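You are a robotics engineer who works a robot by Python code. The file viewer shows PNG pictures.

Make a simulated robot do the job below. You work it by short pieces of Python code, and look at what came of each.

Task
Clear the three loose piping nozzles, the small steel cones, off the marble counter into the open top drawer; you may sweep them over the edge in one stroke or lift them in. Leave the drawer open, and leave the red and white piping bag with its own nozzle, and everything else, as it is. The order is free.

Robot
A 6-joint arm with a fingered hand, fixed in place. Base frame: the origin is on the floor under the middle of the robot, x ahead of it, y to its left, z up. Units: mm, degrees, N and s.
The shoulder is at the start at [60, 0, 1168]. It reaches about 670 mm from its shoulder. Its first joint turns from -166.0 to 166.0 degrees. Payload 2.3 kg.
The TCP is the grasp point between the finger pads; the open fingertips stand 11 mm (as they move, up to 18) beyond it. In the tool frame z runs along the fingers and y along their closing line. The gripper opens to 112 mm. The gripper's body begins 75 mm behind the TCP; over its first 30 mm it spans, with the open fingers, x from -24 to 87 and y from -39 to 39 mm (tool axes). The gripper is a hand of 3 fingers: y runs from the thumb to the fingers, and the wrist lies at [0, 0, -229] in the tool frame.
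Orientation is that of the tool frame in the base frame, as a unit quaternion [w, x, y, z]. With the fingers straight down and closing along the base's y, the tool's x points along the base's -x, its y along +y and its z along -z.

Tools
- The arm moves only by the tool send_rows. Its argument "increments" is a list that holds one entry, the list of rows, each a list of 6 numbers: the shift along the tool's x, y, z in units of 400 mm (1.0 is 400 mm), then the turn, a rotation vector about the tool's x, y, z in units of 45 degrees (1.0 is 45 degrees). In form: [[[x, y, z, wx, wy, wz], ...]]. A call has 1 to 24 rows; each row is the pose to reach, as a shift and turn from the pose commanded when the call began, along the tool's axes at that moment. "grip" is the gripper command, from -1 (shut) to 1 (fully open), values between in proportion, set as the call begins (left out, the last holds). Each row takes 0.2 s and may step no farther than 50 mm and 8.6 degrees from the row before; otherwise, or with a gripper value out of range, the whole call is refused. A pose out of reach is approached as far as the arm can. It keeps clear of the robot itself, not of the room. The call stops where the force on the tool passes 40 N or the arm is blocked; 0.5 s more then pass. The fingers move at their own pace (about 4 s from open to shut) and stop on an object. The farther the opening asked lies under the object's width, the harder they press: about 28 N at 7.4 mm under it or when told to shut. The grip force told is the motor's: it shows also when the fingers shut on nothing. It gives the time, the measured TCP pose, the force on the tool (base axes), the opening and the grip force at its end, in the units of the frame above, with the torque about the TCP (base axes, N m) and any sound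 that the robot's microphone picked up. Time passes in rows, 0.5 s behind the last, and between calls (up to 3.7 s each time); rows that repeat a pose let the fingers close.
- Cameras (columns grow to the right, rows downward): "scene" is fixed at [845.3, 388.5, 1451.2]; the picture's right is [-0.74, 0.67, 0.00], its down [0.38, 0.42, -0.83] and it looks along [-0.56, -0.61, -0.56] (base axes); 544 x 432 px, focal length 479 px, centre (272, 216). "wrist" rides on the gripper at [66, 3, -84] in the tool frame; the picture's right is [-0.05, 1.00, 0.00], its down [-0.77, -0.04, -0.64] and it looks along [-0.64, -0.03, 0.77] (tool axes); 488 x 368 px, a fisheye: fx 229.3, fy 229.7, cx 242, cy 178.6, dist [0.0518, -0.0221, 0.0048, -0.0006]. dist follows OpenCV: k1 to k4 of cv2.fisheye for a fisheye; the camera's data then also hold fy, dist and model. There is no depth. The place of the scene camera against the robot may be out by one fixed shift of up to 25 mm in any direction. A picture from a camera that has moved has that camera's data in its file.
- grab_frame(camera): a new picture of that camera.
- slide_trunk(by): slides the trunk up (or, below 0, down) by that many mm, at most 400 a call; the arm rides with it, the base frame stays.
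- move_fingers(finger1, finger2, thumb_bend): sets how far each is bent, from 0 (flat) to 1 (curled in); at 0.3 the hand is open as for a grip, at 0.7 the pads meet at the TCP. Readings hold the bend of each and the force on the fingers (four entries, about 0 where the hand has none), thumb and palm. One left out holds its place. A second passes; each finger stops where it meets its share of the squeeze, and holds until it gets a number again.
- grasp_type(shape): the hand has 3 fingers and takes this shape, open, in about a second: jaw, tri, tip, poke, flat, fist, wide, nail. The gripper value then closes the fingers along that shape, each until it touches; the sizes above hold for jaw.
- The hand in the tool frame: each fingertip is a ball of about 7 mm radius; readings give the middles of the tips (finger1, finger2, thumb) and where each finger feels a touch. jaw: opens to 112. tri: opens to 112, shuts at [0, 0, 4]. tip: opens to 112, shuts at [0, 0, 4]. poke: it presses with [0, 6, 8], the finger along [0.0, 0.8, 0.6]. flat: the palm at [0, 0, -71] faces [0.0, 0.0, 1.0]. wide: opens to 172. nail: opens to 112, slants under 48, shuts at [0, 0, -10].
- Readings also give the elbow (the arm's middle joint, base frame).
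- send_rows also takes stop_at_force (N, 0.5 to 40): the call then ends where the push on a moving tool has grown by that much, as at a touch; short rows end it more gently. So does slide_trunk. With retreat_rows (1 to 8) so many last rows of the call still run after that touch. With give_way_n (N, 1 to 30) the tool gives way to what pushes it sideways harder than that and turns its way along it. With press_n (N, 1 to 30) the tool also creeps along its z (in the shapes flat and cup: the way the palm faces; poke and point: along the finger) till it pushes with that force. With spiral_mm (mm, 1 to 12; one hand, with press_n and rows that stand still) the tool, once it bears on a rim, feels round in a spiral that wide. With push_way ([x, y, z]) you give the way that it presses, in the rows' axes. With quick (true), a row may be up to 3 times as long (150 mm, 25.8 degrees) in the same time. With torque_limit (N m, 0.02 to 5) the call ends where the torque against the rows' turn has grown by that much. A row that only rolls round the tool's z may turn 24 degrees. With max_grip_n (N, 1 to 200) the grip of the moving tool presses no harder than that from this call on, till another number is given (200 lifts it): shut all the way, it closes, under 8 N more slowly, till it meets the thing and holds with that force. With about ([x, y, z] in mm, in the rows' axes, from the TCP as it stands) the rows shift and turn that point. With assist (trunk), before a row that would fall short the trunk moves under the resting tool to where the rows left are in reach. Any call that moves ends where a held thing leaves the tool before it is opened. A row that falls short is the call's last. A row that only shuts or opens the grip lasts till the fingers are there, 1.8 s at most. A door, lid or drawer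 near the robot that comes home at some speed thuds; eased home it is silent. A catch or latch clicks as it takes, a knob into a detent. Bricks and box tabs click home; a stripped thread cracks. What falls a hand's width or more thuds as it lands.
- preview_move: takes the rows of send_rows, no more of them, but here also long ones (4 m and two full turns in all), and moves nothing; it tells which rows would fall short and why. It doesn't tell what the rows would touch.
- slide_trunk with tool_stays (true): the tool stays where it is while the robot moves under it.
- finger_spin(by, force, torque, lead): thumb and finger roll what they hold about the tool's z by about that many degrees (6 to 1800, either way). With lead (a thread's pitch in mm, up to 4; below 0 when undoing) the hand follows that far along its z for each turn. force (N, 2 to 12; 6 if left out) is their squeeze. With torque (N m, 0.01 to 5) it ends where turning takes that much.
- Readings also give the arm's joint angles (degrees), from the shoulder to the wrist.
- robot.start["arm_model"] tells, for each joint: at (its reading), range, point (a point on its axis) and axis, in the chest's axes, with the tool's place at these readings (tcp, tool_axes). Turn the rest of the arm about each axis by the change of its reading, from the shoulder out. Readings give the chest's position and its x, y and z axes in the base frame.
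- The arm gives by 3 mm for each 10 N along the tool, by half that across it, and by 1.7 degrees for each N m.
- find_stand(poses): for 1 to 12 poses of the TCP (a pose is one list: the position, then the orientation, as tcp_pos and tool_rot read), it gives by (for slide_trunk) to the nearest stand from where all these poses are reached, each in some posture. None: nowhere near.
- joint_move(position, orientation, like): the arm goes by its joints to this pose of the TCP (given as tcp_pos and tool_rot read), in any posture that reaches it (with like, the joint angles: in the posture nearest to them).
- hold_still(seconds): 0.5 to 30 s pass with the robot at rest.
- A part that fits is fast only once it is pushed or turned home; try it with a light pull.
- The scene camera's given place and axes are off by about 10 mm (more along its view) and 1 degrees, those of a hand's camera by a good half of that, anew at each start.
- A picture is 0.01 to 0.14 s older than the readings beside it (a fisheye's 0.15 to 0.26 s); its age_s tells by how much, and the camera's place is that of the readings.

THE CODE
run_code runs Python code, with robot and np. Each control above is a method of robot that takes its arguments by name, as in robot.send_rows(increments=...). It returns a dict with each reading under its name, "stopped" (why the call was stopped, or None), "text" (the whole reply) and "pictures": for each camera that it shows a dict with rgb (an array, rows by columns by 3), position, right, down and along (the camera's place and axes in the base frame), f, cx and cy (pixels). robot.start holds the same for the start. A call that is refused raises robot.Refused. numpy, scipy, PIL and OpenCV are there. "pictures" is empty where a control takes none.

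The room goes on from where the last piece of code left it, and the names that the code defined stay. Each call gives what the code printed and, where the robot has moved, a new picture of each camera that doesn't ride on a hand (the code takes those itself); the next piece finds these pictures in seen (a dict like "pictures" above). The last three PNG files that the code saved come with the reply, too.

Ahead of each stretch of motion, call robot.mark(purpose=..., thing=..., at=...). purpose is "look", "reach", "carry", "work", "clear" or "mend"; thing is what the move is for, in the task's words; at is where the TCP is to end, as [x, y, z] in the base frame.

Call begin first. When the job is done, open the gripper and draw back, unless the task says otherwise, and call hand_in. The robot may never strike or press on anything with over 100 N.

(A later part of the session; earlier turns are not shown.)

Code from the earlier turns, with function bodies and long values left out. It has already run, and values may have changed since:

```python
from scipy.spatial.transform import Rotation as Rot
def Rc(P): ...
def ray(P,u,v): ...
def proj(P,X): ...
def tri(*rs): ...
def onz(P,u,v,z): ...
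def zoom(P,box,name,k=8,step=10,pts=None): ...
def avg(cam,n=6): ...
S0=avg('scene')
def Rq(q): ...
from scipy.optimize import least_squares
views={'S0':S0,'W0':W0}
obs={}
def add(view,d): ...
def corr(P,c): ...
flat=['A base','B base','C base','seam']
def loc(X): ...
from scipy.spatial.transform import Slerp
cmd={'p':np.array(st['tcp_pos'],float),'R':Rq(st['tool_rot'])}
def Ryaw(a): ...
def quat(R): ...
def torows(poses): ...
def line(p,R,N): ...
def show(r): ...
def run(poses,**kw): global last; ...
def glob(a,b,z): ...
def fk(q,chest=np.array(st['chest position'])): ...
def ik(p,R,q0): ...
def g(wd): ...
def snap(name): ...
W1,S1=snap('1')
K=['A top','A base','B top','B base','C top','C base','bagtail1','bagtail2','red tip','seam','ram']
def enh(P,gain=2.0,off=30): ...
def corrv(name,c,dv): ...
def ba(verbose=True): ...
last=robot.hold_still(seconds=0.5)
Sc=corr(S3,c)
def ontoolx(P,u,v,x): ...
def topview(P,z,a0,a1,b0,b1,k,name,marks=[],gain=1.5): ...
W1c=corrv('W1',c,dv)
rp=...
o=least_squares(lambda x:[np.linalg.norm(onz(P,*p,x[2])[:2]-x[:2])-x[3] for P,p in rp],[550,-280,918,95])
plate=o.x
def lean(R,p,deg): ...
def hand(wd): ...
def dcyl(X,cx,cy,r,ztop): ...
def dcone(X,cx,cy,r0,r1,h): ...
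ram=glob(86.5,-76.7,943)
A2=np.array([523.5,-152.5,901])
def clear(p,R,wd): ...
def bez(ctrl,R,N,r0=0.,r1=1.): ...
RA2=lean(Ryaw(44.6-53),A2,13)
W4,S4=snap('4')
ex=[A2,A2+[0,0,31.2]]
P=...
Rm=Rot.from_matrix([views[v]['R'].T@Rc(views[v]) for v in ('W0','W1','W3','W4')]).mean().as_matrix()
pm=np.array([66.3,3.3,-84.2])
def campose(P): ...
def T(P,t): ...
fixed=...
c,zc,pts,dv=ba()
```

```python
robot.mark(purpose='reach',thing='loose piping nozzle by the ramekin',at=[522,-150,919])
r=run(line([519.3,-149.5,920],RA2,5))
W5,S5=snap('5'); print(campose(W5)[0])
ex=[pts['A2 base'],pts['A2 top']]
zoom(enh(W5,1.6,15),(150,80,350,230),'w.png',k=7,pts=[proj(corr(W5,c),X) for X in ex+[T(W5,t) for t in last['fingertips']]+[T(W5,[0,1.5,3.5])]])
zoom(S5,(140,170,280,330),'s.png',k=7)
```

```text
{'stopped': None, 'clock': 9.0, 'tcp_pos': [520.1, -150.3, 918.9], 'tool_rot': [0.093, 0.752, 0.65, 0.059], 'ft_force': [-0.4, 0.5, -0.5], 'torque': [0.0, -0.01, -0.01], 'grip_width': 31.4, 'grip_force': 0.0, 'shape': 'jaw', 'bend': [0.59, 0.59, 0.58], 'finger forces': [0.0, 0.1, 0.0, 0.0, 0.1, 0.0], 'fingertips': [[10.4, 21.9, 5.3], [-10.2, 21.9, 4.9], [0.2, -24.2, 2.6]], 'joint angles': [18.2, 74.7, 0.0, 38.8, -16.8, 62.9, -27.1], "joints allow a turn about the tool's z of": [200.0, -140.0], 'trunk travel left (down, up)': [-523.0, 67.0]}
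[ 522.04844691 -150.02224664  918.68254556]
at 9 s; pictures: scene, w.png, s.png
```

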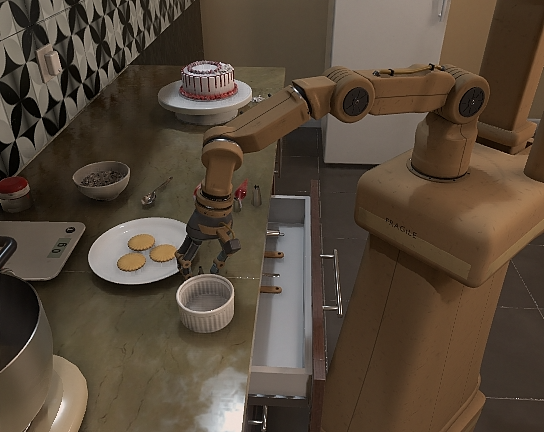

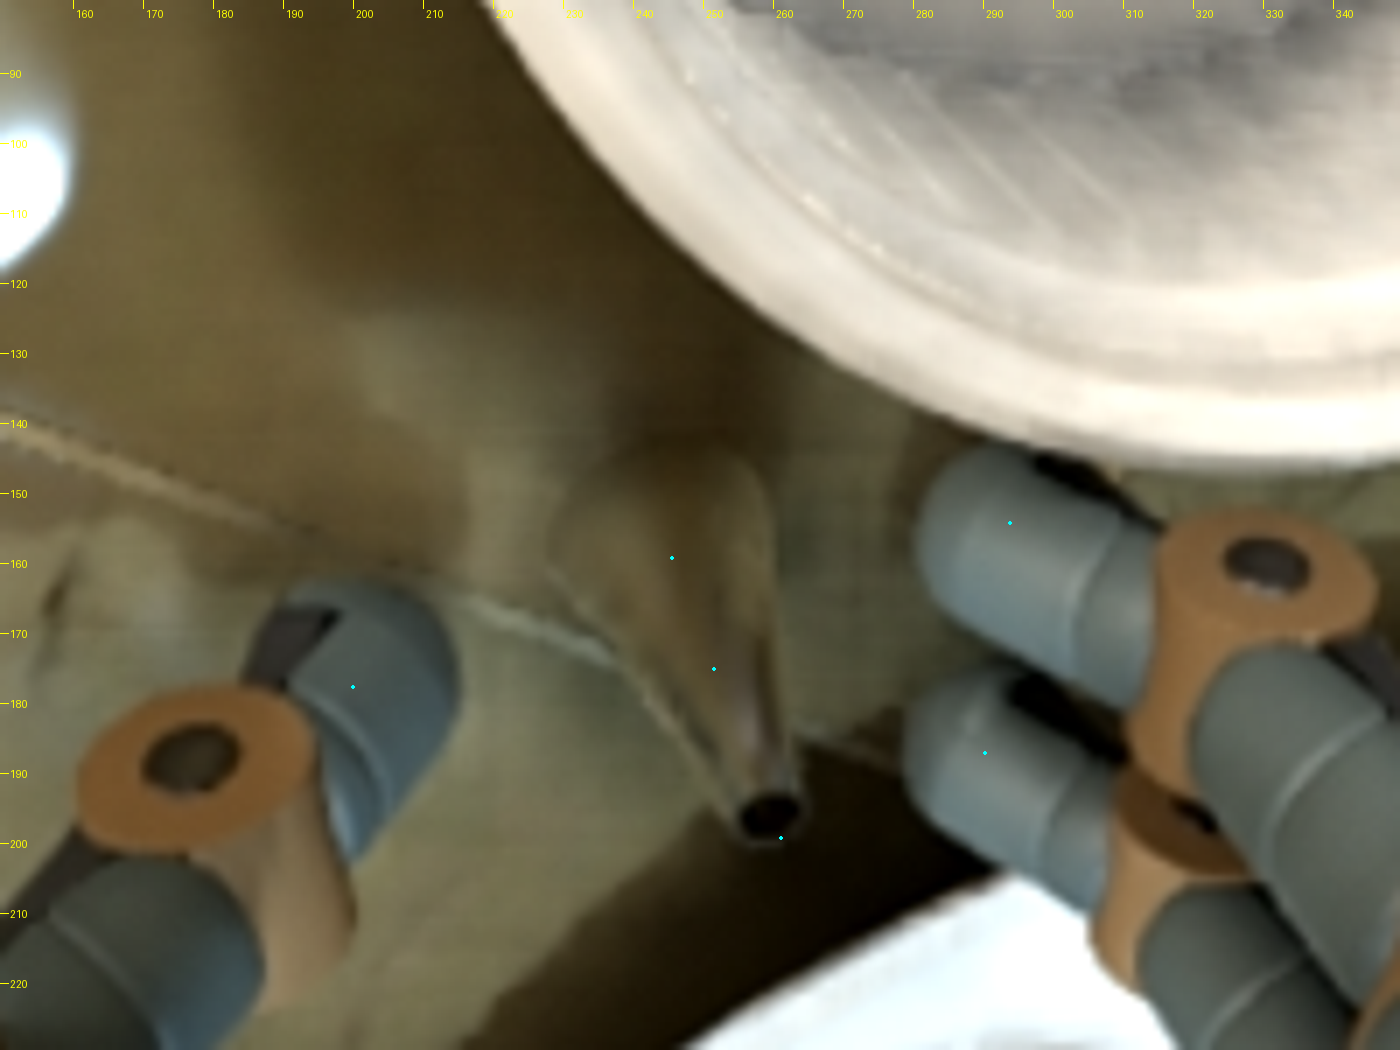

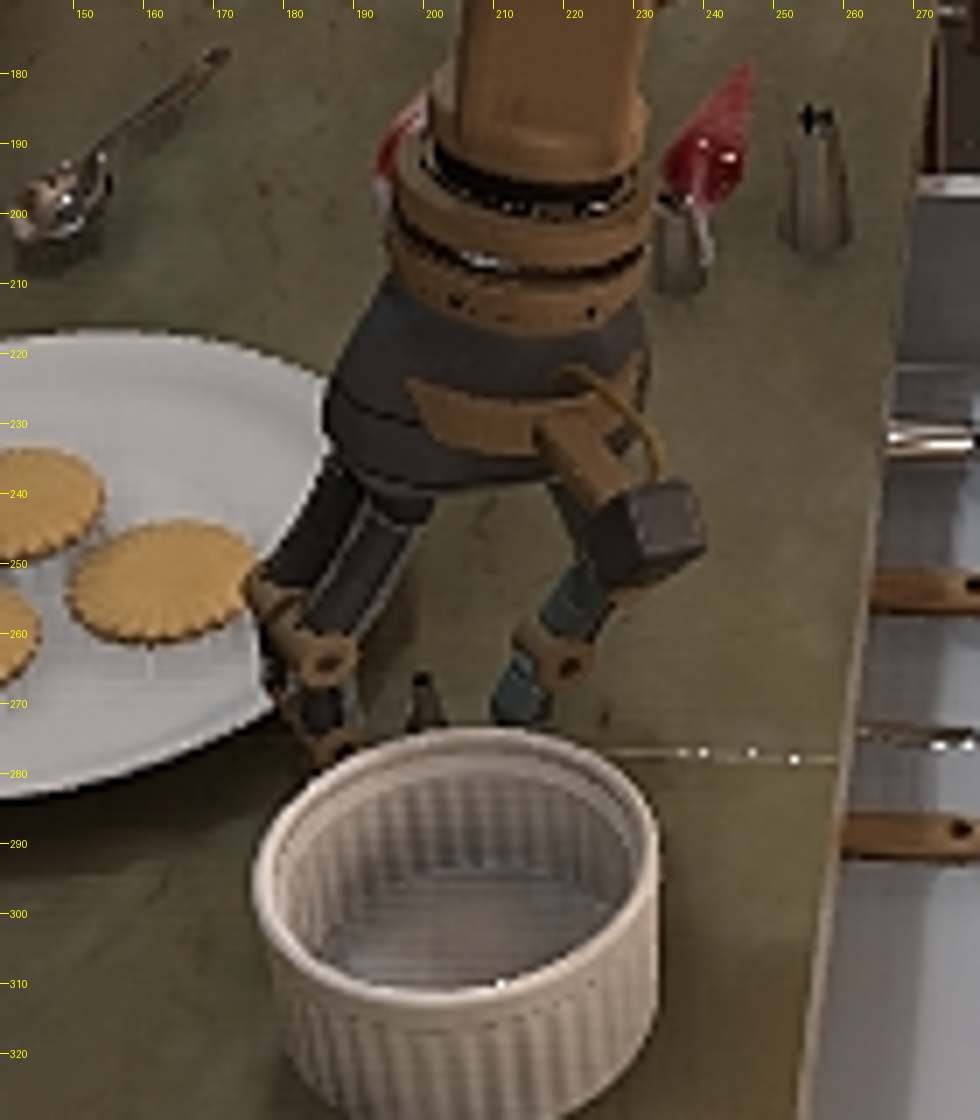

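```python
r=run([(cmd['p'].copy(),cmd['R'])],grip=-1,max_grip_n=5)
print(r['text'])
W6,S6=snap('6'); print(campose(W6)[0])
zoom(enh(W6,1.6,15),(150,80,350,230),'w.png',k=7,pts=[proj(corr(W6,c),X) for X in [T(W6,t) for t in last['fingertips']]])
```

```text
{'stopped': None, 'clock': 10.9, 'tcp_pos': [520.2, -150.3, 919.1], 'tool_rot': [0.093, 0.752, 0.65, 0.059], 'ft_force': [0.1, -0.2, 0.5], 'mean force': [0.12, -0.06, 0.17], 'torque': [0.0, 0.02, 0.0], 'grip_width': 1.1, 'grip_force': 5.0, 'shape': 'jaw', 'bend': [0.7, 0.7, 0.68], 'finger forces': [2.7, 2.3, 0.0, 0.0, 4.2, 0.0], 'fingertips': [[9.6, 5.8, 4.6], [-10.0, 6.3, 4.7], [-0.3, -9.3, 3.3]], 'touch': [[5.9, 4.6, 4.9], [-5.7, 4.5, 5.6], [0.3, -5.3, 6.2]], 'joint angles': [18.2, 74.7, 0.0, 38.8, -16.8, 62.9, -27.1], "joints allow a turn about the tool's z of": [200.0, -140.0], 'trunk travel left (down, up)': [-523.0, 67.0]}
clock: 10.9
tcp_pos: [520.2, -150.3, 919.1]
tool_rot: [0.093, 0.752, 0.65, 0.059]
ft_force: [0.1, -0.2, 0.5]
mean force: [0.12, -0.06, 0.17]
torque: [0.0, 0.02, 0.0]
grip_width: 1.1
grip_force: 5.0
shape: jaw
bend: [0.7, 0.7, 0.68]
finger forces: [2.7, 2.3, 0.0, 0.0, 4.2, 0.0]
fingertips: [[9.6, 5.8, 4.6], [-10.0, 6.3, 4.7], [-0.3, -9.3, 3.3]]
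touch: [[5.9, 4.6, 4.9], [-5.7, 4.5, 5.6], [0.3, -5.3, 6.2]]
joint angles: [18.2, 74.7, 0.0, 38.8, -16.8, 62.9, -27.1]
elbow: [274.8, -70.3, 1201.7]
joints allow a turn about the tool's z of: [200.0, -140.0]
trunk travel left (down, up): [-523.0, 67.0]
chest position: [-0.3, 0.0, 1169.2]
chest axes: [[1.0, 0.0, 0.0], [0.0, 1.0, -0.0007], [0.0, 0.0007, 1.0]]
[ 522.070153   -149.94395272  918.79322943]
at 11 s; pictures: scene, w.png
```

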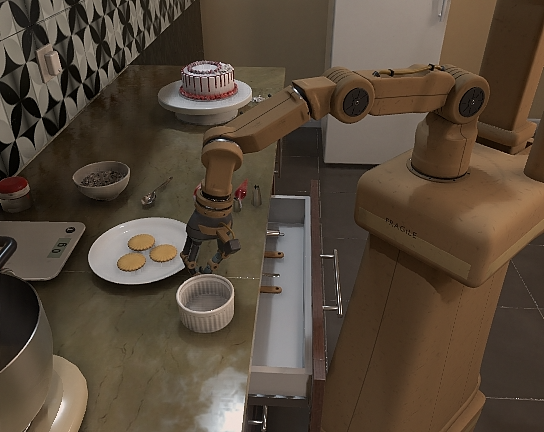

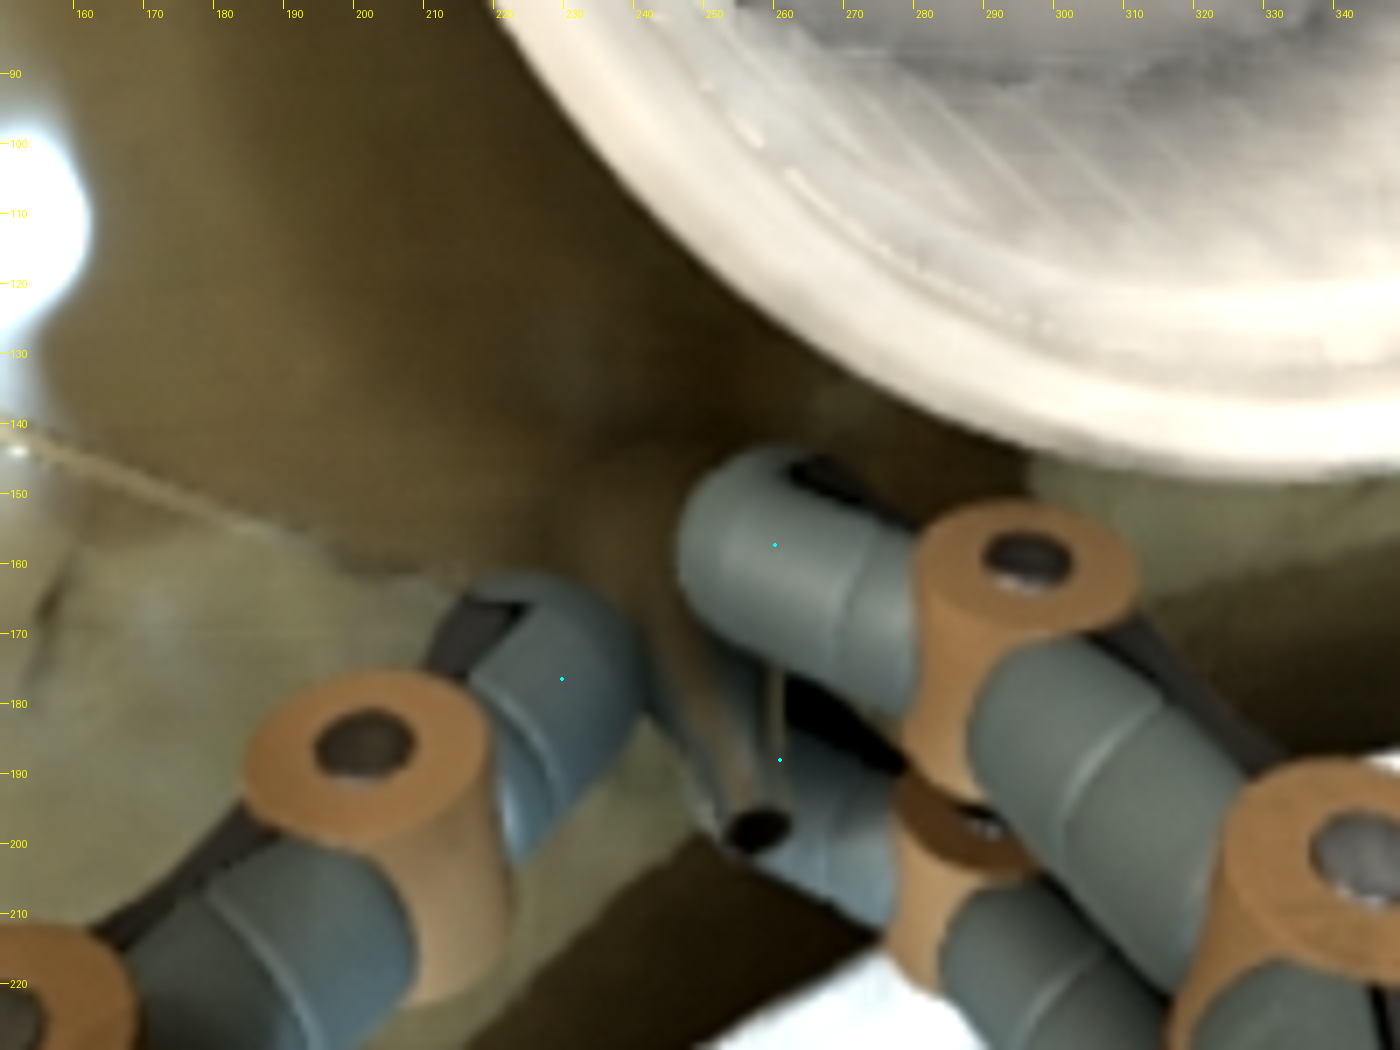

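```python
Sc=corr(S0,c)
E=[onz(Sc,*p,zc) for p in [(272.8,170),(268.7,205),(259,278.2),(249.5,360),(284.5,68)]]
e=E[3]-E[0];e/=np.linalg.norm(e); n=np.array([-e[1],e[0],0]);O=pts['seam'].copy();print(e,np.degrees(np.arctan2(e[1],e[0])))
RA=Ryaw(np.degrees(np.arctan2(e[1],e[0])))
D1=glob(60,52,925)
robot.mark(purpose='carry',thing='piping nozzle into the open top drawer',at=[*map(float,glob(60,54,782).round())])
P=bez([cmd['p']+[-3,0,55],glob(-5,-60,995),glob(55,45,985),D1],RA,16,r0=.15,r1=.9)
print([clear(p,R,1)['ram'] for p,R in P]); print([p.round().tolist() for p,R in P])
print(robot.preview_move(increments=[torows(P)])['text'])
r=run(P)
W7,S7=snap('7'); print(campose(W7)[0],loc(campose(W7)[0]))
zoom(W7,(0,0,488,368),'w2.png',k=3,step=20,pts=[proj(corr(W7,c),pts[k]) for k in pts])
zoom(S7,(220,190,380,410),'s.png',k=6)
```

```text
[0.70725957 0.70695396 0.        ] 44.98761818702044
[7.1, 7.7, 9.7, 11.9, 16.8, 23.8, 29.9, 34.0, 36.2, 41.2, 48.5, 55.4, 60.6, 64.0, 65.2, 65.5]
[[519.0, -149.0, 922.0], [519.0, -149.0, 928.0], [517.0, -149.0, 938.0], [513.0, -146.0, 950.0], [506.0, -139.0, 963.0], [497.0, -126.0, 973.0], [487.0, -109.0, 978.0], [478.0, -90.0, 978.0], [470.0, -71.0, 976.0], [463.0, -52.0, 970.0], [458.0, -36.0, 962.0], [454.0, -24.0, 952.0], [452.0, -16.0, 942.0], [451.0, -11.0, 933.0], [450.0, -10.0, 927.0], [450.0, -9.0, 925.0]]
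every row is in reach
fingertips at the last pose, as now bent (base frame): [[449.0, 1.0, 920.0], [463.0, -13.0, 920.0], [445.0, -17.0, 922.0]]
{'stopped': None, 'clock': 14.5, 'tcp_pos': [450.5, -7.7, 925.6], 'tool_rot': [-0.001, 0.385, 0.923, 0.001], 'ft_force': [-0.5, -0.4, -0.2], 'torque': [0.0, 0.01, -0.01], 'grip_width': 0.5, 'grip_force': 4.6, 'shape': 'jaw', 'bend': [0.7, 0.7, 0.68], 'finger forces': [2.6, 2.1, 0.0, 0.1, 4.1, 0.0], 'fingertips': [[9.6, 5.8, 4.6], [-10.0, 6.3, 4.7], [-1.0, -10.1, 4.5]], 'touch': [[6.0, 3.4, 4.6], [-4.8, 2.8, 6.0], [0.3, -4.5, 5.3]], 'joint angles': [1.6, 57.9, 0.0, 71.2, -15.8, 59.7, -62.4], "joints allow a turn about the tool's z of": [230.0, -110.0], 'trunk travel left (down, up)': [-523.0, 67.0]}
[450.82063462  -9.1027487  926.34929841] [ 60.7  51.8 926.3]
at 14 s; pictures: scene, w2.png, s.png
```

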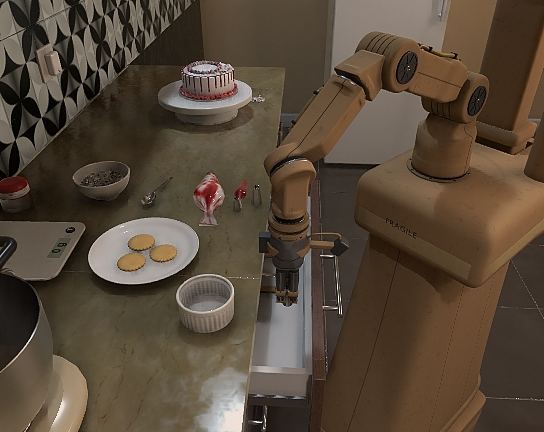

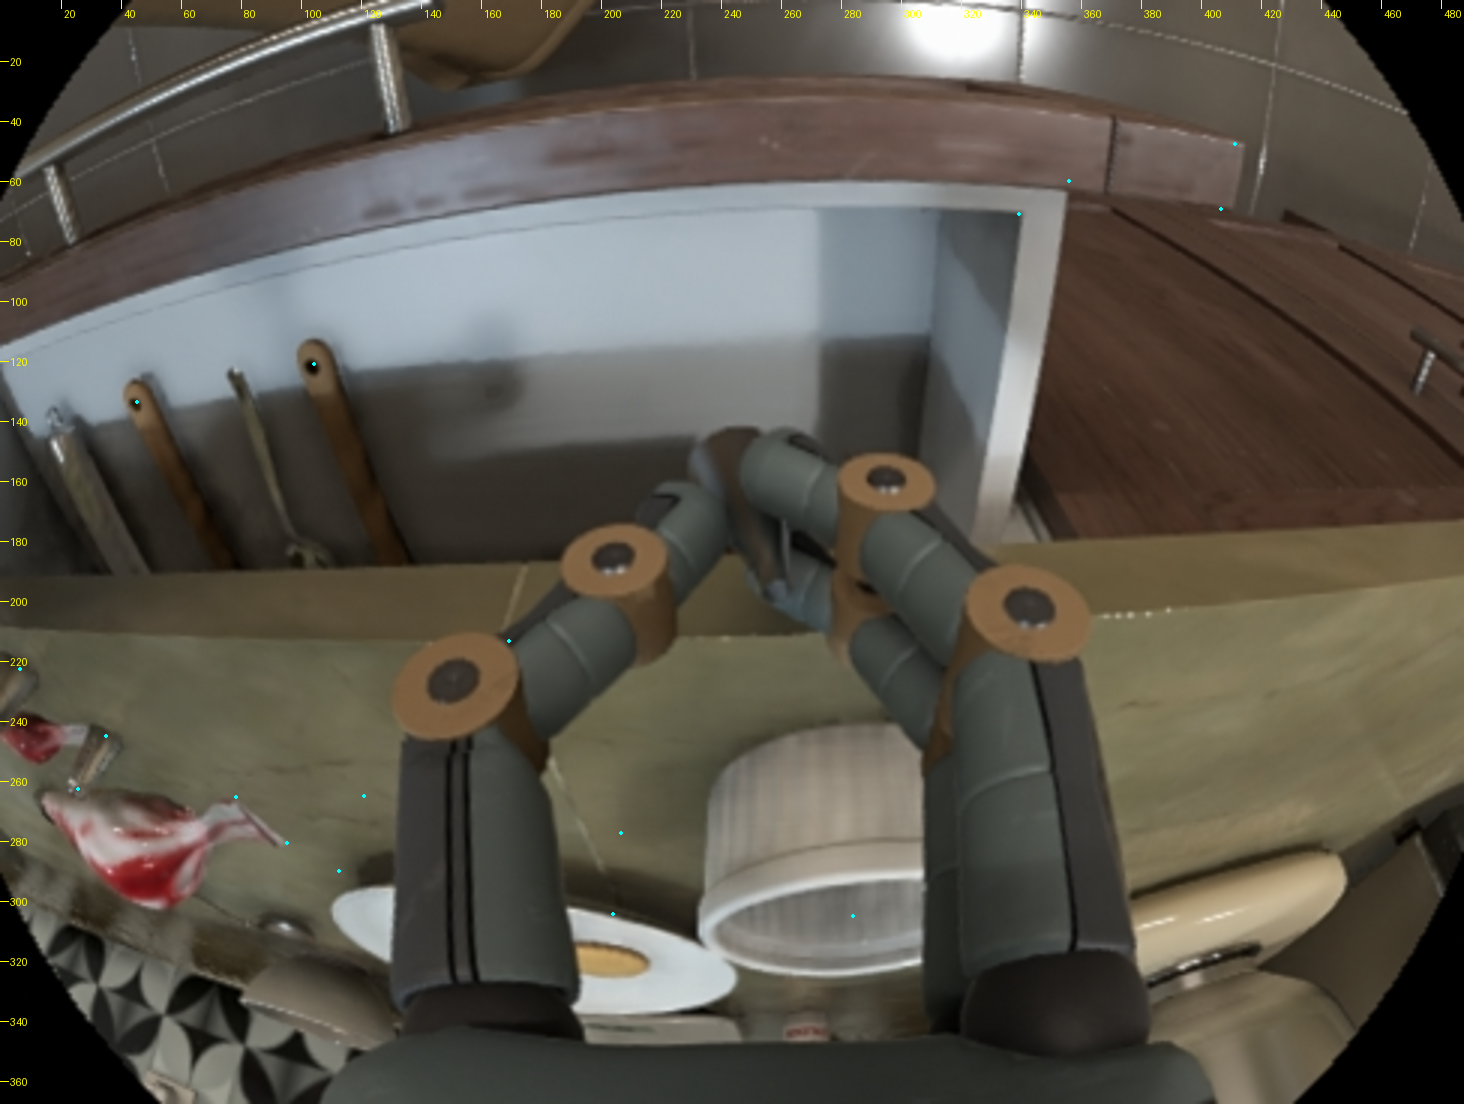

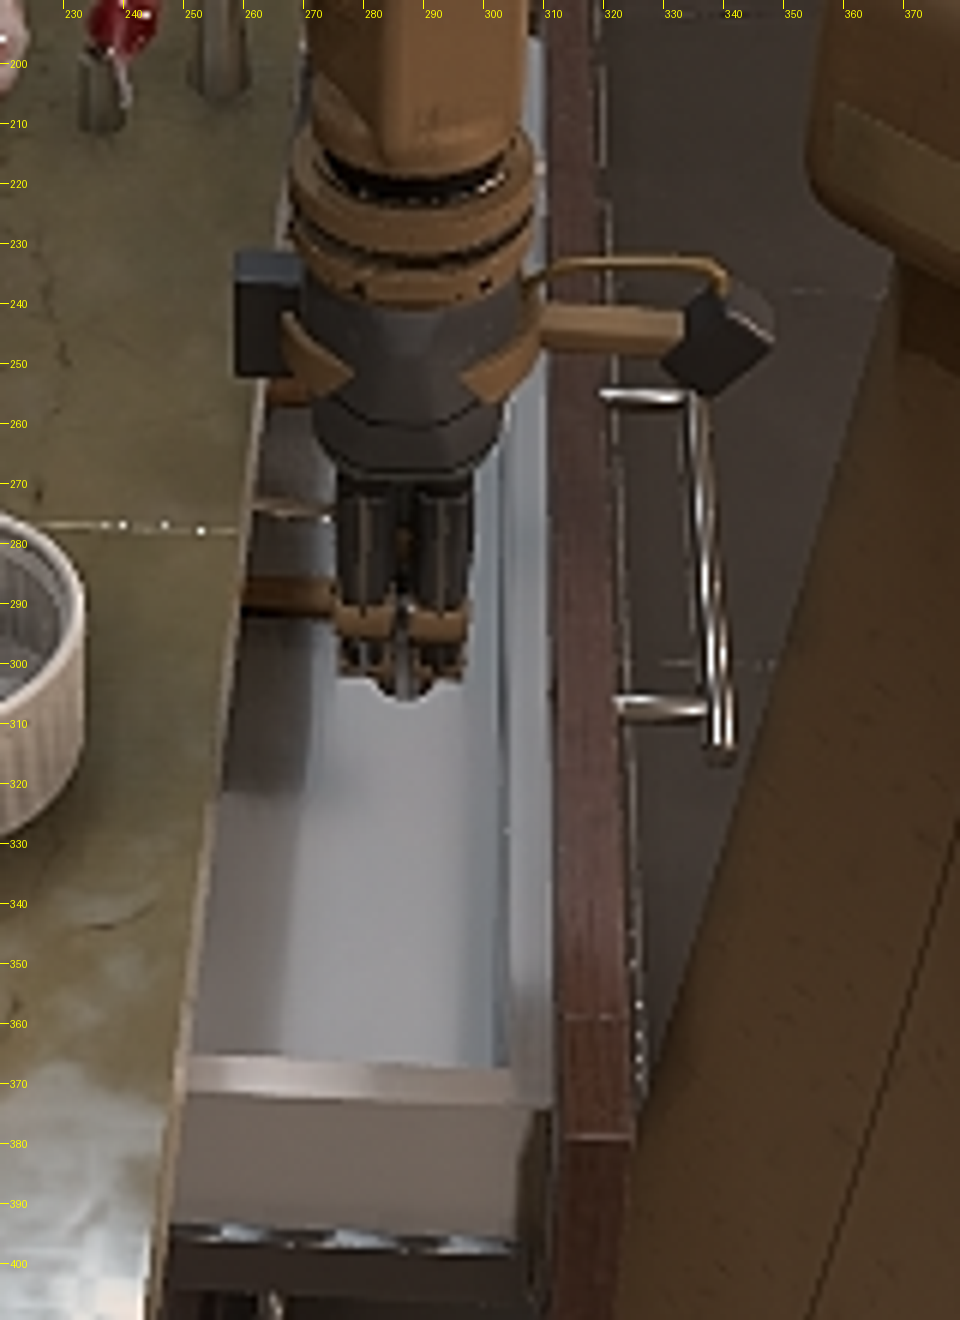

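```python
Sc=corr(S7,c);Wc=corr(W7,c);p7,R7=campose(W7)
def onplane(P,u,v,nv,X0):
    o,d=ray(P,u,v); return o+d*((X0-o)@nv)/(d@nv)
for nm,(u,v),y in [('sidebox low',(258.5,252.5),14),('sidebox top',(258.5,236.5),14),('cam left',(329.7,249),13),('cam bottom',(337.3,255.5),13),('cam right',(348.5,246.5),13),('bracket',(320,247.5),7),('wrist L',(268,224),0),('wrist R',(308.5,224),0),('fing L',(275.5,280),30),('fing R',(298,280),30)]:
    print(nm,(R7.T@(onplane(Sc,u,v,R7[:,1],p7+R7[:,1]*y)-p7)).round(1))
for k,w_ in [('boxin',(339.5,70.3)),('frout',(413.7,47.3)),('frin',(410.5,69.5))]:
    X,er=tri(ray(Sc,*obs[k]['S0']),ray(Wc,*w_)); print(k,loc(X),er)
bi=tri(ray(Sc,*obs['boxin']['S0']),ray(Wc,339.5,70.3))[0]
print('floor',[loc(onplane(Wc,*p,e,bi)) for p in [(312,72),(309.5,110),(306.5,150)]])
print('panel',[loc(onz(Wc,*p,863)) for p in [(250,59.5),(250,31),(250,26)]])
far=onz(Sc,304.5,198.5,bi[2]); print(loc(far),loc(onplane(Sc,290,223,e,far)))
```

```text
sidebox low [-43.9  14.  -91.5]
sidebox top [ -43.3   14.  -121.4]
cam left [  61.7   13.  -102.2]
cam bottom [ 73.6  13.  -90.4]
cam right [  88.7   13.  -108. ]
bracket [ 47.6   7.  -99.6]
wrist L [ -30.2    0.  -134.4]
wrist R [  29.1    0.  -136.8]
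fing L [-17.5  30.  -52.4]
fing R [ 16.5  30.  -54.1]
boxin [135.1  83.4 835.2] [0.1, 0.1]
frout [178.7 112.9 865.1] [0.5, 0.5]
frin [179.6  95.9 865. ] [0.9, 0.9]
floor [array([135.1,  62.9, 758. ]), array([135.1,  17.7, 761.2]), array([135.1, -34.2, 768.1])]
panel [array([ 64.5,  95.8, 863. ]), array([ 65.2, 113.8, 863. ]), array([ 65.3, 116.9, 863. ])]
[-373.1   81.   835.2] [-373.1   46.7  759.6]
at 14 s; pictures: none, as the robot has not moved
```

```python
r=run(line(glob(60,54.5,796),RA,8))
if not r['stopped'] and np.linalg.norm(r['ft_force'])<2.5:
    r=run([(glob(60,54.5,z),RA) for z in (791,786,782,779)],stop_at_force=2)
print(r['text'])
W8,S8=snap('8'); print(campose(W8)[0],loc(campose(W8)[0]))
zoom(W8,(0,0,488,368),'w2.png',k=3,step=20)
zoom(S8,(220,190,380,410),'s.png',k=6)
```

```text
{'stopped': None, 'clock': 17.0, 'tcp_pos': [449.5, -9.1, 795.5], 'tool_rot': [-0.003, 0.382, 0.924, 0.0], 'ft_force': [0.6, -0.2, -0.1], 'torque': [0.02, 0.02, 0.04], 'grip_width': 0.5, 'grip_force': 5.1, 'shape': 'jaw', 'bend': [0.7, 0.7, 0.68], 'finger forces': [2.7, 2.2, 0.0, 0.0, 4.1, 0.0], 'fingertips': [[9.6, 5.8, 4.6], [-10.0, 6.3, 4.7], [-1.0, -10.1, 4.5]], 'touch': [[5.7, 3.6, 5.4], [-4.6, 2.6, 5.0], [-0.2, -4.9, 5.5]], 'joint angles': [1.5, 82.9, 0.0, 56.8, -12.1, 47.0, -59.1], "joints allow a turn about the tool's z of": [230.0, -110.0], 'trunk travel left (down, up)': [-523.0, 67.0]}
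{'stopped': "stopped in row 4: the force on the tool changed by as much as was asked; the commanded pose now lies on the row's line, as far along as the tool got", 'clock': 18.5, 'tcp_pos': [449.5, -9.0, 780.7], 'tool_rot': [-0.003, 0.382, 0.924, 0.0], 'ft_force': [0.1, 0.2, 1.7], 'torque': [0.01, 0.0, 0.02], 'grip_width': 0.5, 'grip_force': 5.0, 'shape': 'jaw', 'bend': [0.7, 0.7, 0.68], 'finger forces': [3.5, 2.7, 0.0, 0.0, 4.9, 0.0], 'fingertips': [[9.6, 5.8, 4.6], [-10.0, 6.3, 4.7], [0.2, -10.2, 2.6]], 'touch': [[6.2, 3.5, 6.4], [-5.1, 3.1, 5.4], [0.2, -4.5, 5.2]], 'joint angles': [1.5, 87.0, 0.0, 52.0, -12.3, 47.9, -59.4], "joints allow a turn about the tool's z of": [230.0, -110.0], 'trunk travel left (down, up)': [-523.0, 67.0], 'stopped in row 4': "the force on the tool changed by as much as was asked; the commanded pose now lies on the row's line, as far along as the tool got"}
clock: 18.5
tcp_pos: [449.5, -9.0, 780.7]
tool_rot: [-0.003, 0.382, 0.924, 0.0]
ft_force: [0.1, 0.2, 1.7]
torque: [0.01, 0.0, 0.02]
grip_width: 0.5
grip_force: 5.0
shape: jaw
bend: [0.7, 0.7, 0.68]
finger forces: [3.5, 2.7, 0.0, 0.0, 4.9, 0.0]
fingertips: [[9.6, 5.8, 4.6], [-10.0, 6.3, 4.7], [0.2, -10.2, 2.6]]
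touch: [[6.2, 3.5, 6.4], [-5.1, 3.1, 5.4], [0.2, -4.5, 5.2]]
joint angles: [1.5, 87.0, 0.0, 52.0, -12.3, 47.9, -59.4]
elbow: [289.8, -7.2, 1150.6]
joints allow a turn about the tool's z of: [230.0, -110.0]
trunk travel left (down, up): [-523.0, 67.0]
chest position: [-0.6, 1.5, 1168.8]
chest axes: [[1.0, 0.0, 0.0002], [0.0, 1.0, -0.0011], [-0.0002, 0.0011, 1.0]]
stopped in row 4: the force on the tool changed by as much as was asked; the commanded pose now lies on the row's line, as far along as the tool got
[449.77987177  -8.04207666 780.89124431] [ 60.7  53.3 780.9]
at 18 s; pictures: scene, w2.png, s.png
```

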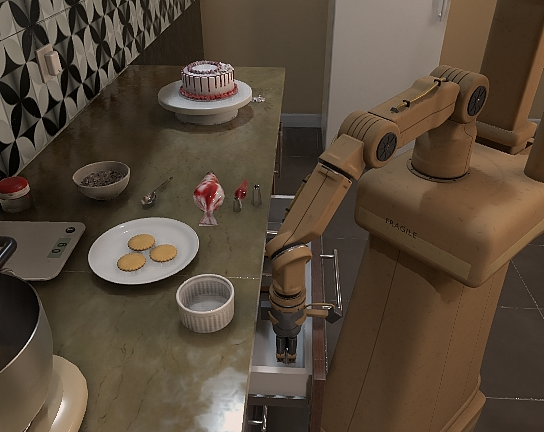

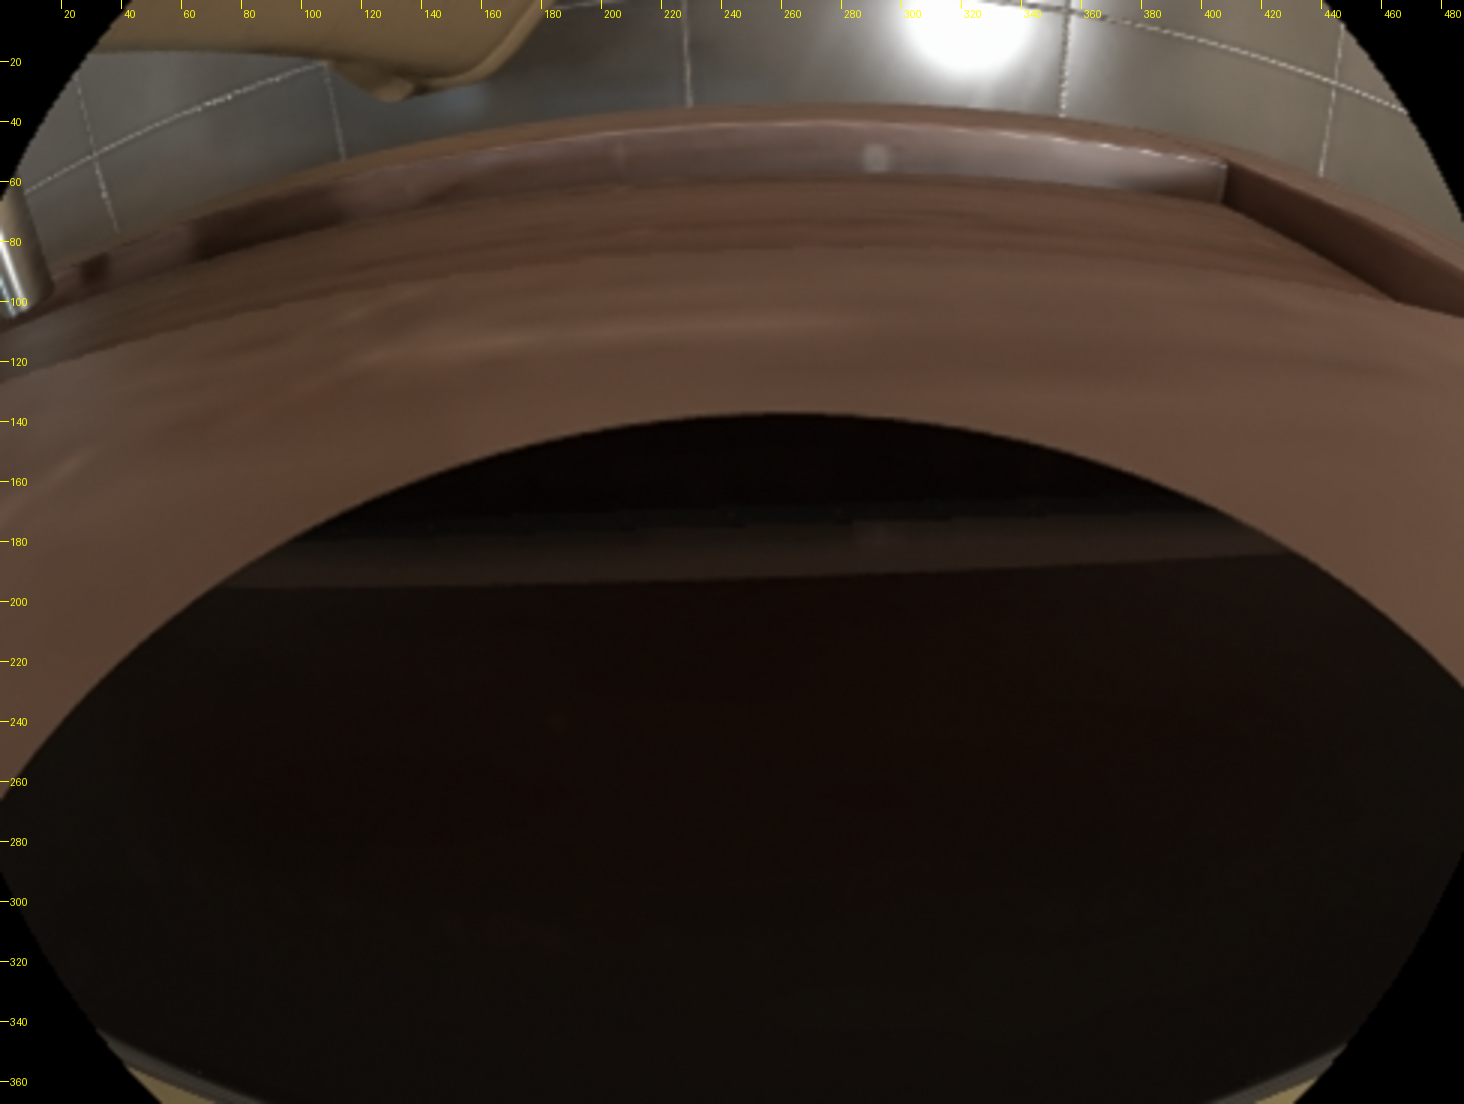

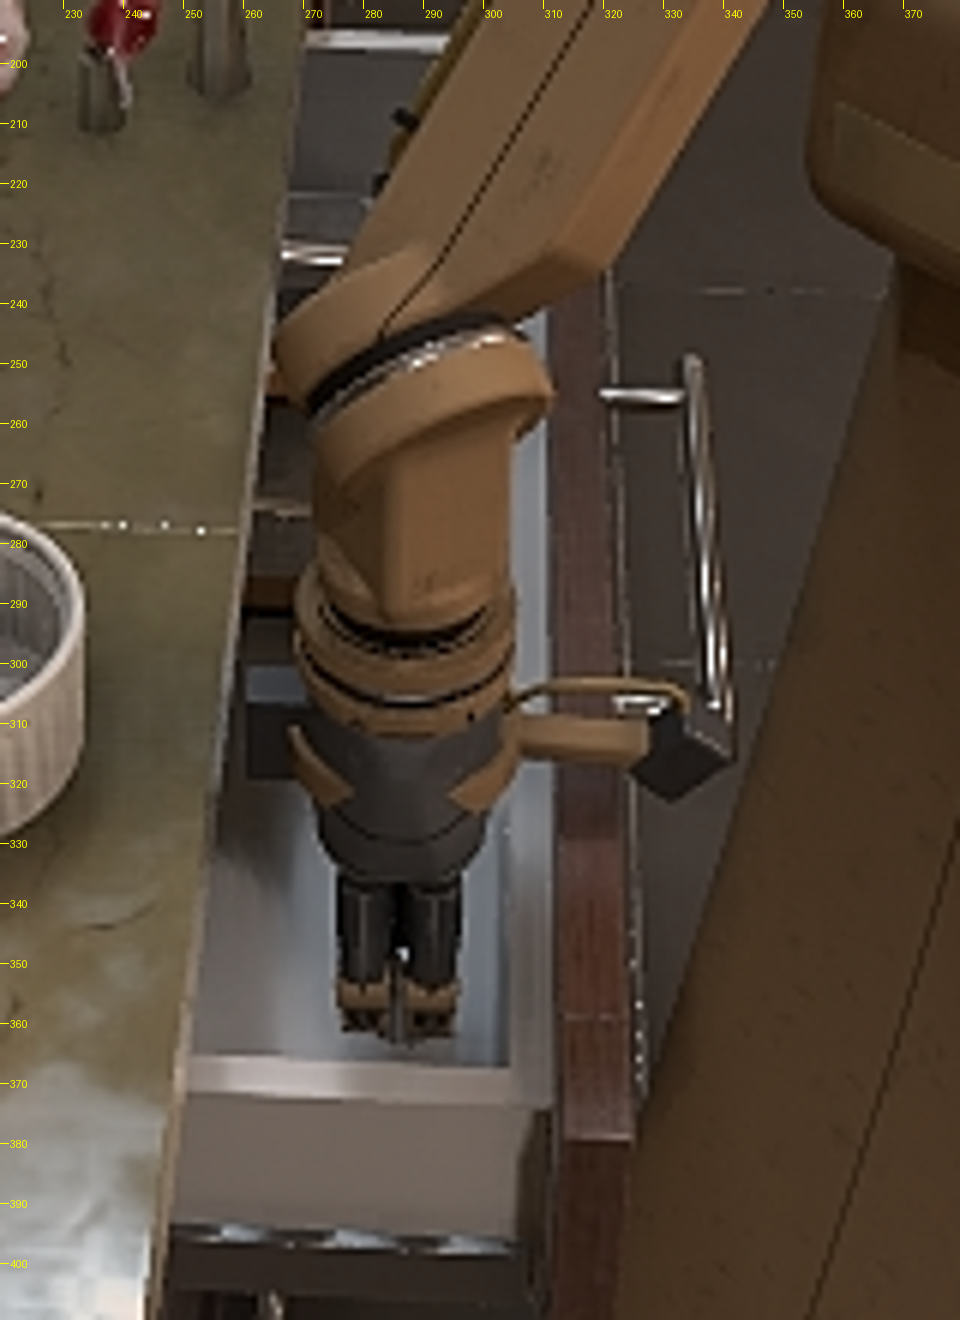

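```python
print('block',[loc(onz(Sc,*p,1000)) for p in [(358,185),(487,245)]])
robot.mark(purpose='clear',thing='piping nozzle in the drawer',at=[*map(float,cmd['p'].round())])
r=run([(cmd['p'].copy(),cmd['R'])],grip=g(34))
Cb=(pts['C top']+pts['C base'])/2; Cb[2]=zc
P=bez([glob(60,54,900),glob(50,54,1000),Cb+[30,30,150],Cb+[-.7,-.7,66]],RA,18)
print([loc(p).round().tolist() for p,R in P])
pv=robot.preview_move(increments=[torows(P)])['text']; print(pv)
if 'every row is in reach' in pv and r['grip_width']>28:
    robot.mark(purpose='reach',thing='tall loose piping nozzle by the edge',at=[288,-283,920])
    r=run(P)
    W9,S9=snap('9'); print(campose(W9)[0],loc(campose(W9)[0]))
    zoom(W9,(0,0,488,368),'w2.png',k=3,step=20,pts=[proj(corr(W9,c),pts[k]) for k in pts])
    zoom(enh(W9,1.6,15),(150,80,350,230),'w.png',k=7,pts=[proj(corr(W9,c),pts[k]) for k in pts])
```

```text
block [array([-164.7,  177.9, 1000. ]), array([  11.7,  366.2, 1000. ])]
{'stopped': None, 'clock': 19.9, 'tcp_pos': [449.5, -8.9, 780.5], 'tool_rot': [-0.003, 0.382, 0.924, 0.0], 'ft_force': [-0.7, -0.7, -0.3], 'mean force': [0.02, -0.05, 0.57], 'torque': [0.02, 0.02, -0.01], 'grip_width': 32.7, 'grip_force': 0.0, 'shape': 'jaw', 'bend': [0.57, 0.58, 0.58], 'finger forces': [0.0, 0.0, 0.0, 0.0, 0.0, 0.1], 'fingertips': [[9.5, 23.8, 4.6], [-10.0, 24.1, 4.4], [0.3, -25.3, 4.3]], 'joint angles': [1.5, 87.1, 0.0, 51.9, -12.3, 47.9, -59.4], "joints allow a turn about the tool's z of": [230.0, -110.0], 'trunk travel left (down, up)': [-523.0, 67.0]}
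[[60.0, 53.0, 784.0], [60.0, 53.0, 795.0], [59.0, 53.0, 812.0], [58.0, 53.0, 836.0], [53.0, 52.0, 864.0], [42.0, 49.0, 896.0], [23.0, 44.0, 927.0], [-4.0, 36.0, 954.0], [-37.0, 26.0, 976.0], [-73.0, 16.0, 992.0], [-110.0, 6.0, 1001.0], [-146.0, -4.0, 1005.0], [-178.0, -12.0, 1004.0], [-205.0, -19.0, 998.0], [-226.0, -24.0, 988.0], [-240.0, -26.0, 978.0], [-246.0, -26.0, 969.0], [-248.0, -27.0, 966.0]]
every row is in reach
fingertips at the last pose, as now bent (base frame): [[297.0, -257.0, 962.0], [312.0, -272.0, 962.0], [270.0, -299.0, 963.0]]
{'stopped': None, 'clock': 23.9, 'tcp_pos': [287.7, -281.3, 967.1], 'tool_rot': [0.002, 0.382, 0.924, 0.001], 'ft_force': [1.2, -0.5, 0.0], 'torque': [-0.03, 0.0, -0.01], 'grip_width': 33.0, 'grip_force': 0.0, 'shape': 'jaw', 'bend': [0.57, 0.58, 0.58], 'finger forces': [0.0, 0.1, 0.0, 0.0, 0.1, 0.1], 'fingertips': [[9.5, 23.8, 4.6], [-10.0, 24.1, 4.4], [0.3, -25.3, 4.3]], 'joint angles': [51.1, 44.6, 0.0, 86.0, -15.3, 57.5, -111.5], "joints allow a turn about the tool's z of": [280.0, -60.0], 'trunk travel left (down, up)': [-523.0, 67.0]}
[ 288.05803149 -280.59925523  965.90384728] [-246.4  -25.2  965.9]
at 24 s; pictures: scene, w2.png, w.png
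```

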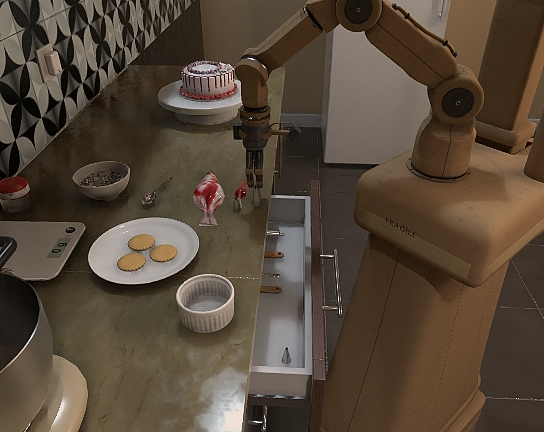

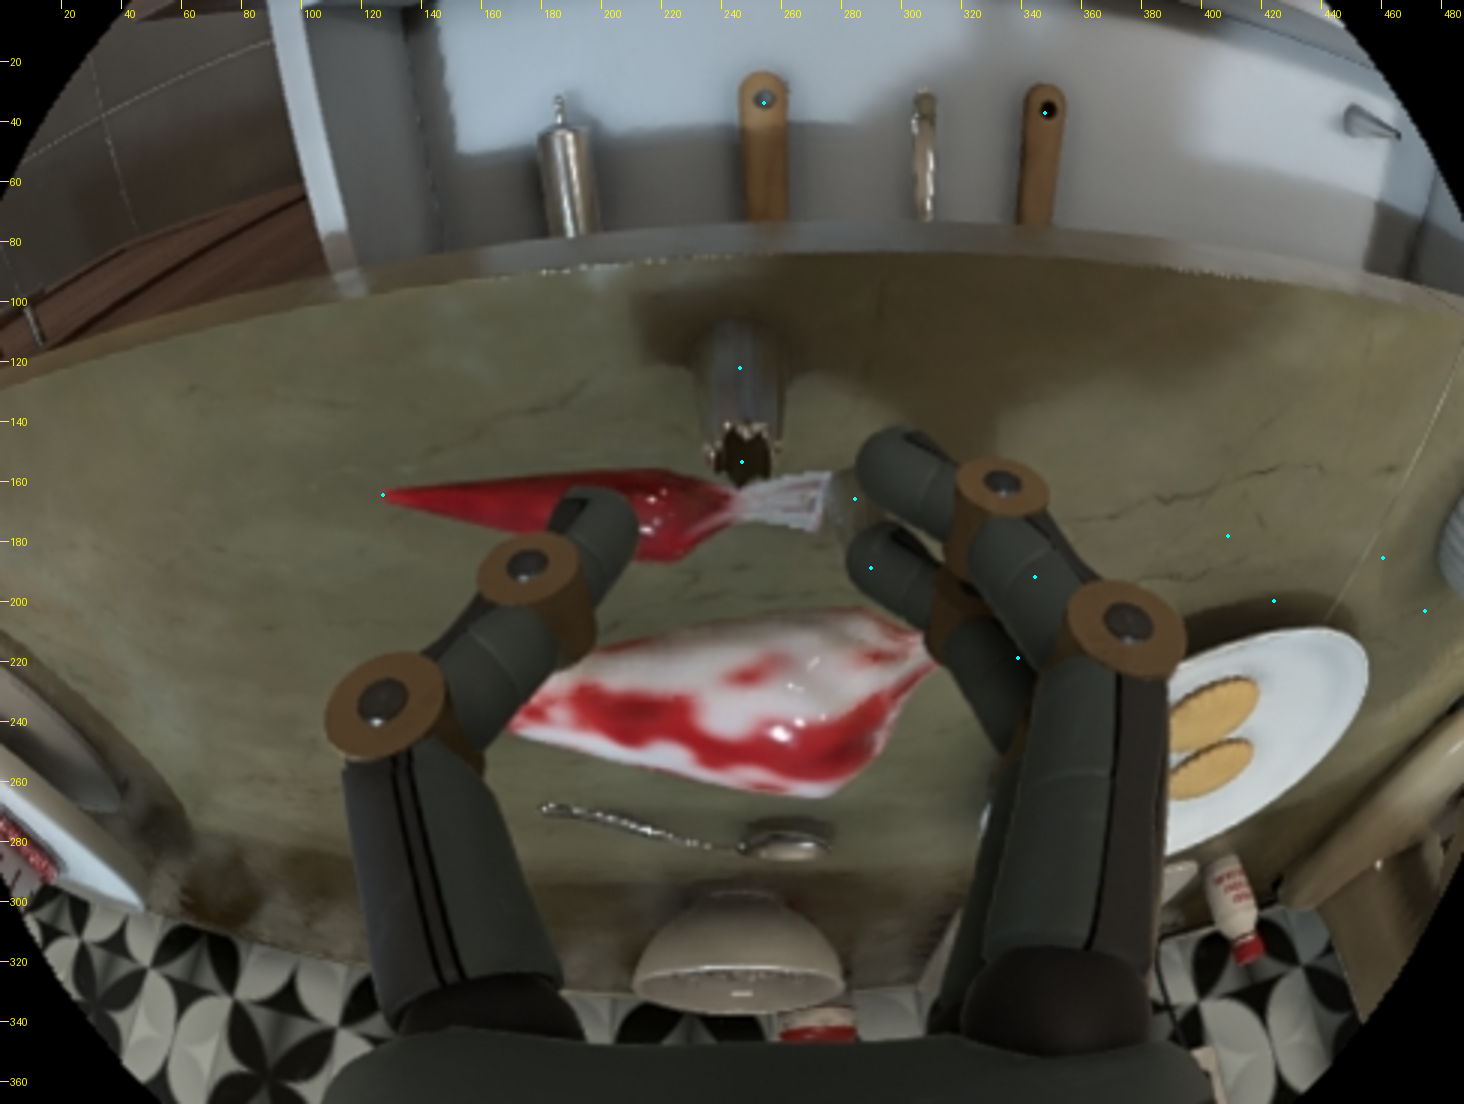

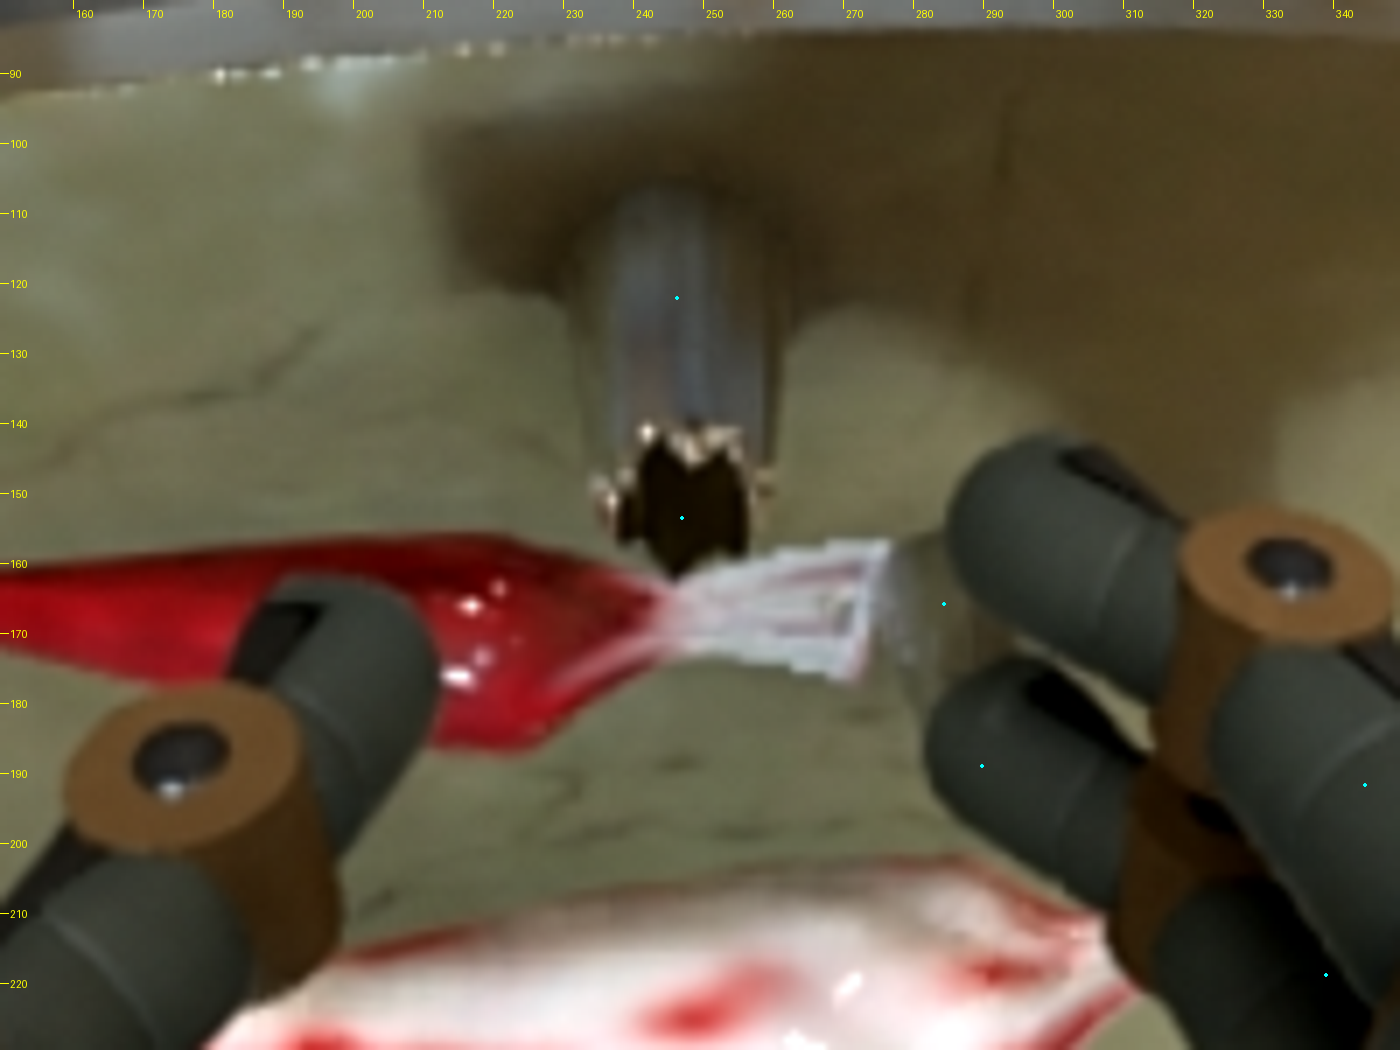

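```python
Wc=corr(W9,c)
Ct=onz(Wc,247,151.5,pts['C top'][2]);Cs=onz(Wc,246,121,zc); print(loc(Ct),loc(Cs),loc(cmd['p']))
tgt=cmd['p']+((Ct+Cs)/2-campose(W9)[0])-1.2*e; tgt[2]=919
print(tgt,loc(tgt))
r=run(line(tgt,RA,5))
W10,S10=snap('10'); print(loc(campose(W10)[0]))
zoom(enh(W10,1.7,12),(150,90,350,260),'w.png',k=7,pts=[proj(corr(W10,c),pts[k]) for k in K]+[proj(corr(W10,c),T(W10,[0,1.2,3.5]))])
```

```text
[-246.8  -25.1  941.1] [-246.9  -25.5  900.3] [-247.8  -26.6  966.3]
[ 287.00573497 -283.84014327  919.        ] [-249.4  -26.7  919. ]
{'stopped': None, 'clock': 25.9, 'tcp_pos': [286.5, -283.3, 919.7], 'tool_rot': [0.002, 0.382, 0.924, 0.0], 'ft_force': [0.3, 0.3, 0.2], 'torque': [0.0, 0.0, 0.02], 'grip_width': 33.0, 'grip_force': 0.1, 'shape': 'jaw', 'bend': [0.57, 0.58, 0.58], 'finger forces': [0.0, 0.0, 0.0, 0.0, 0.0, 0.0], 'fingertips': [[9.5, 23.8, 4.6], [-10.0, 24.1, 4.4], [0.3, -25.3, 4.3]], 'joint angles': [51.3, 52.3, 0.0, 85.8, -12.7, 48.6, -109.1], "joints allow a turn about the tool's z of": [280.0, -60.0], 'trunk travel left (down, up)': [-523.0, 67.0]}
[-248.4  -26.2  918.5]
at 26 s; pictures: scene, w.png
```

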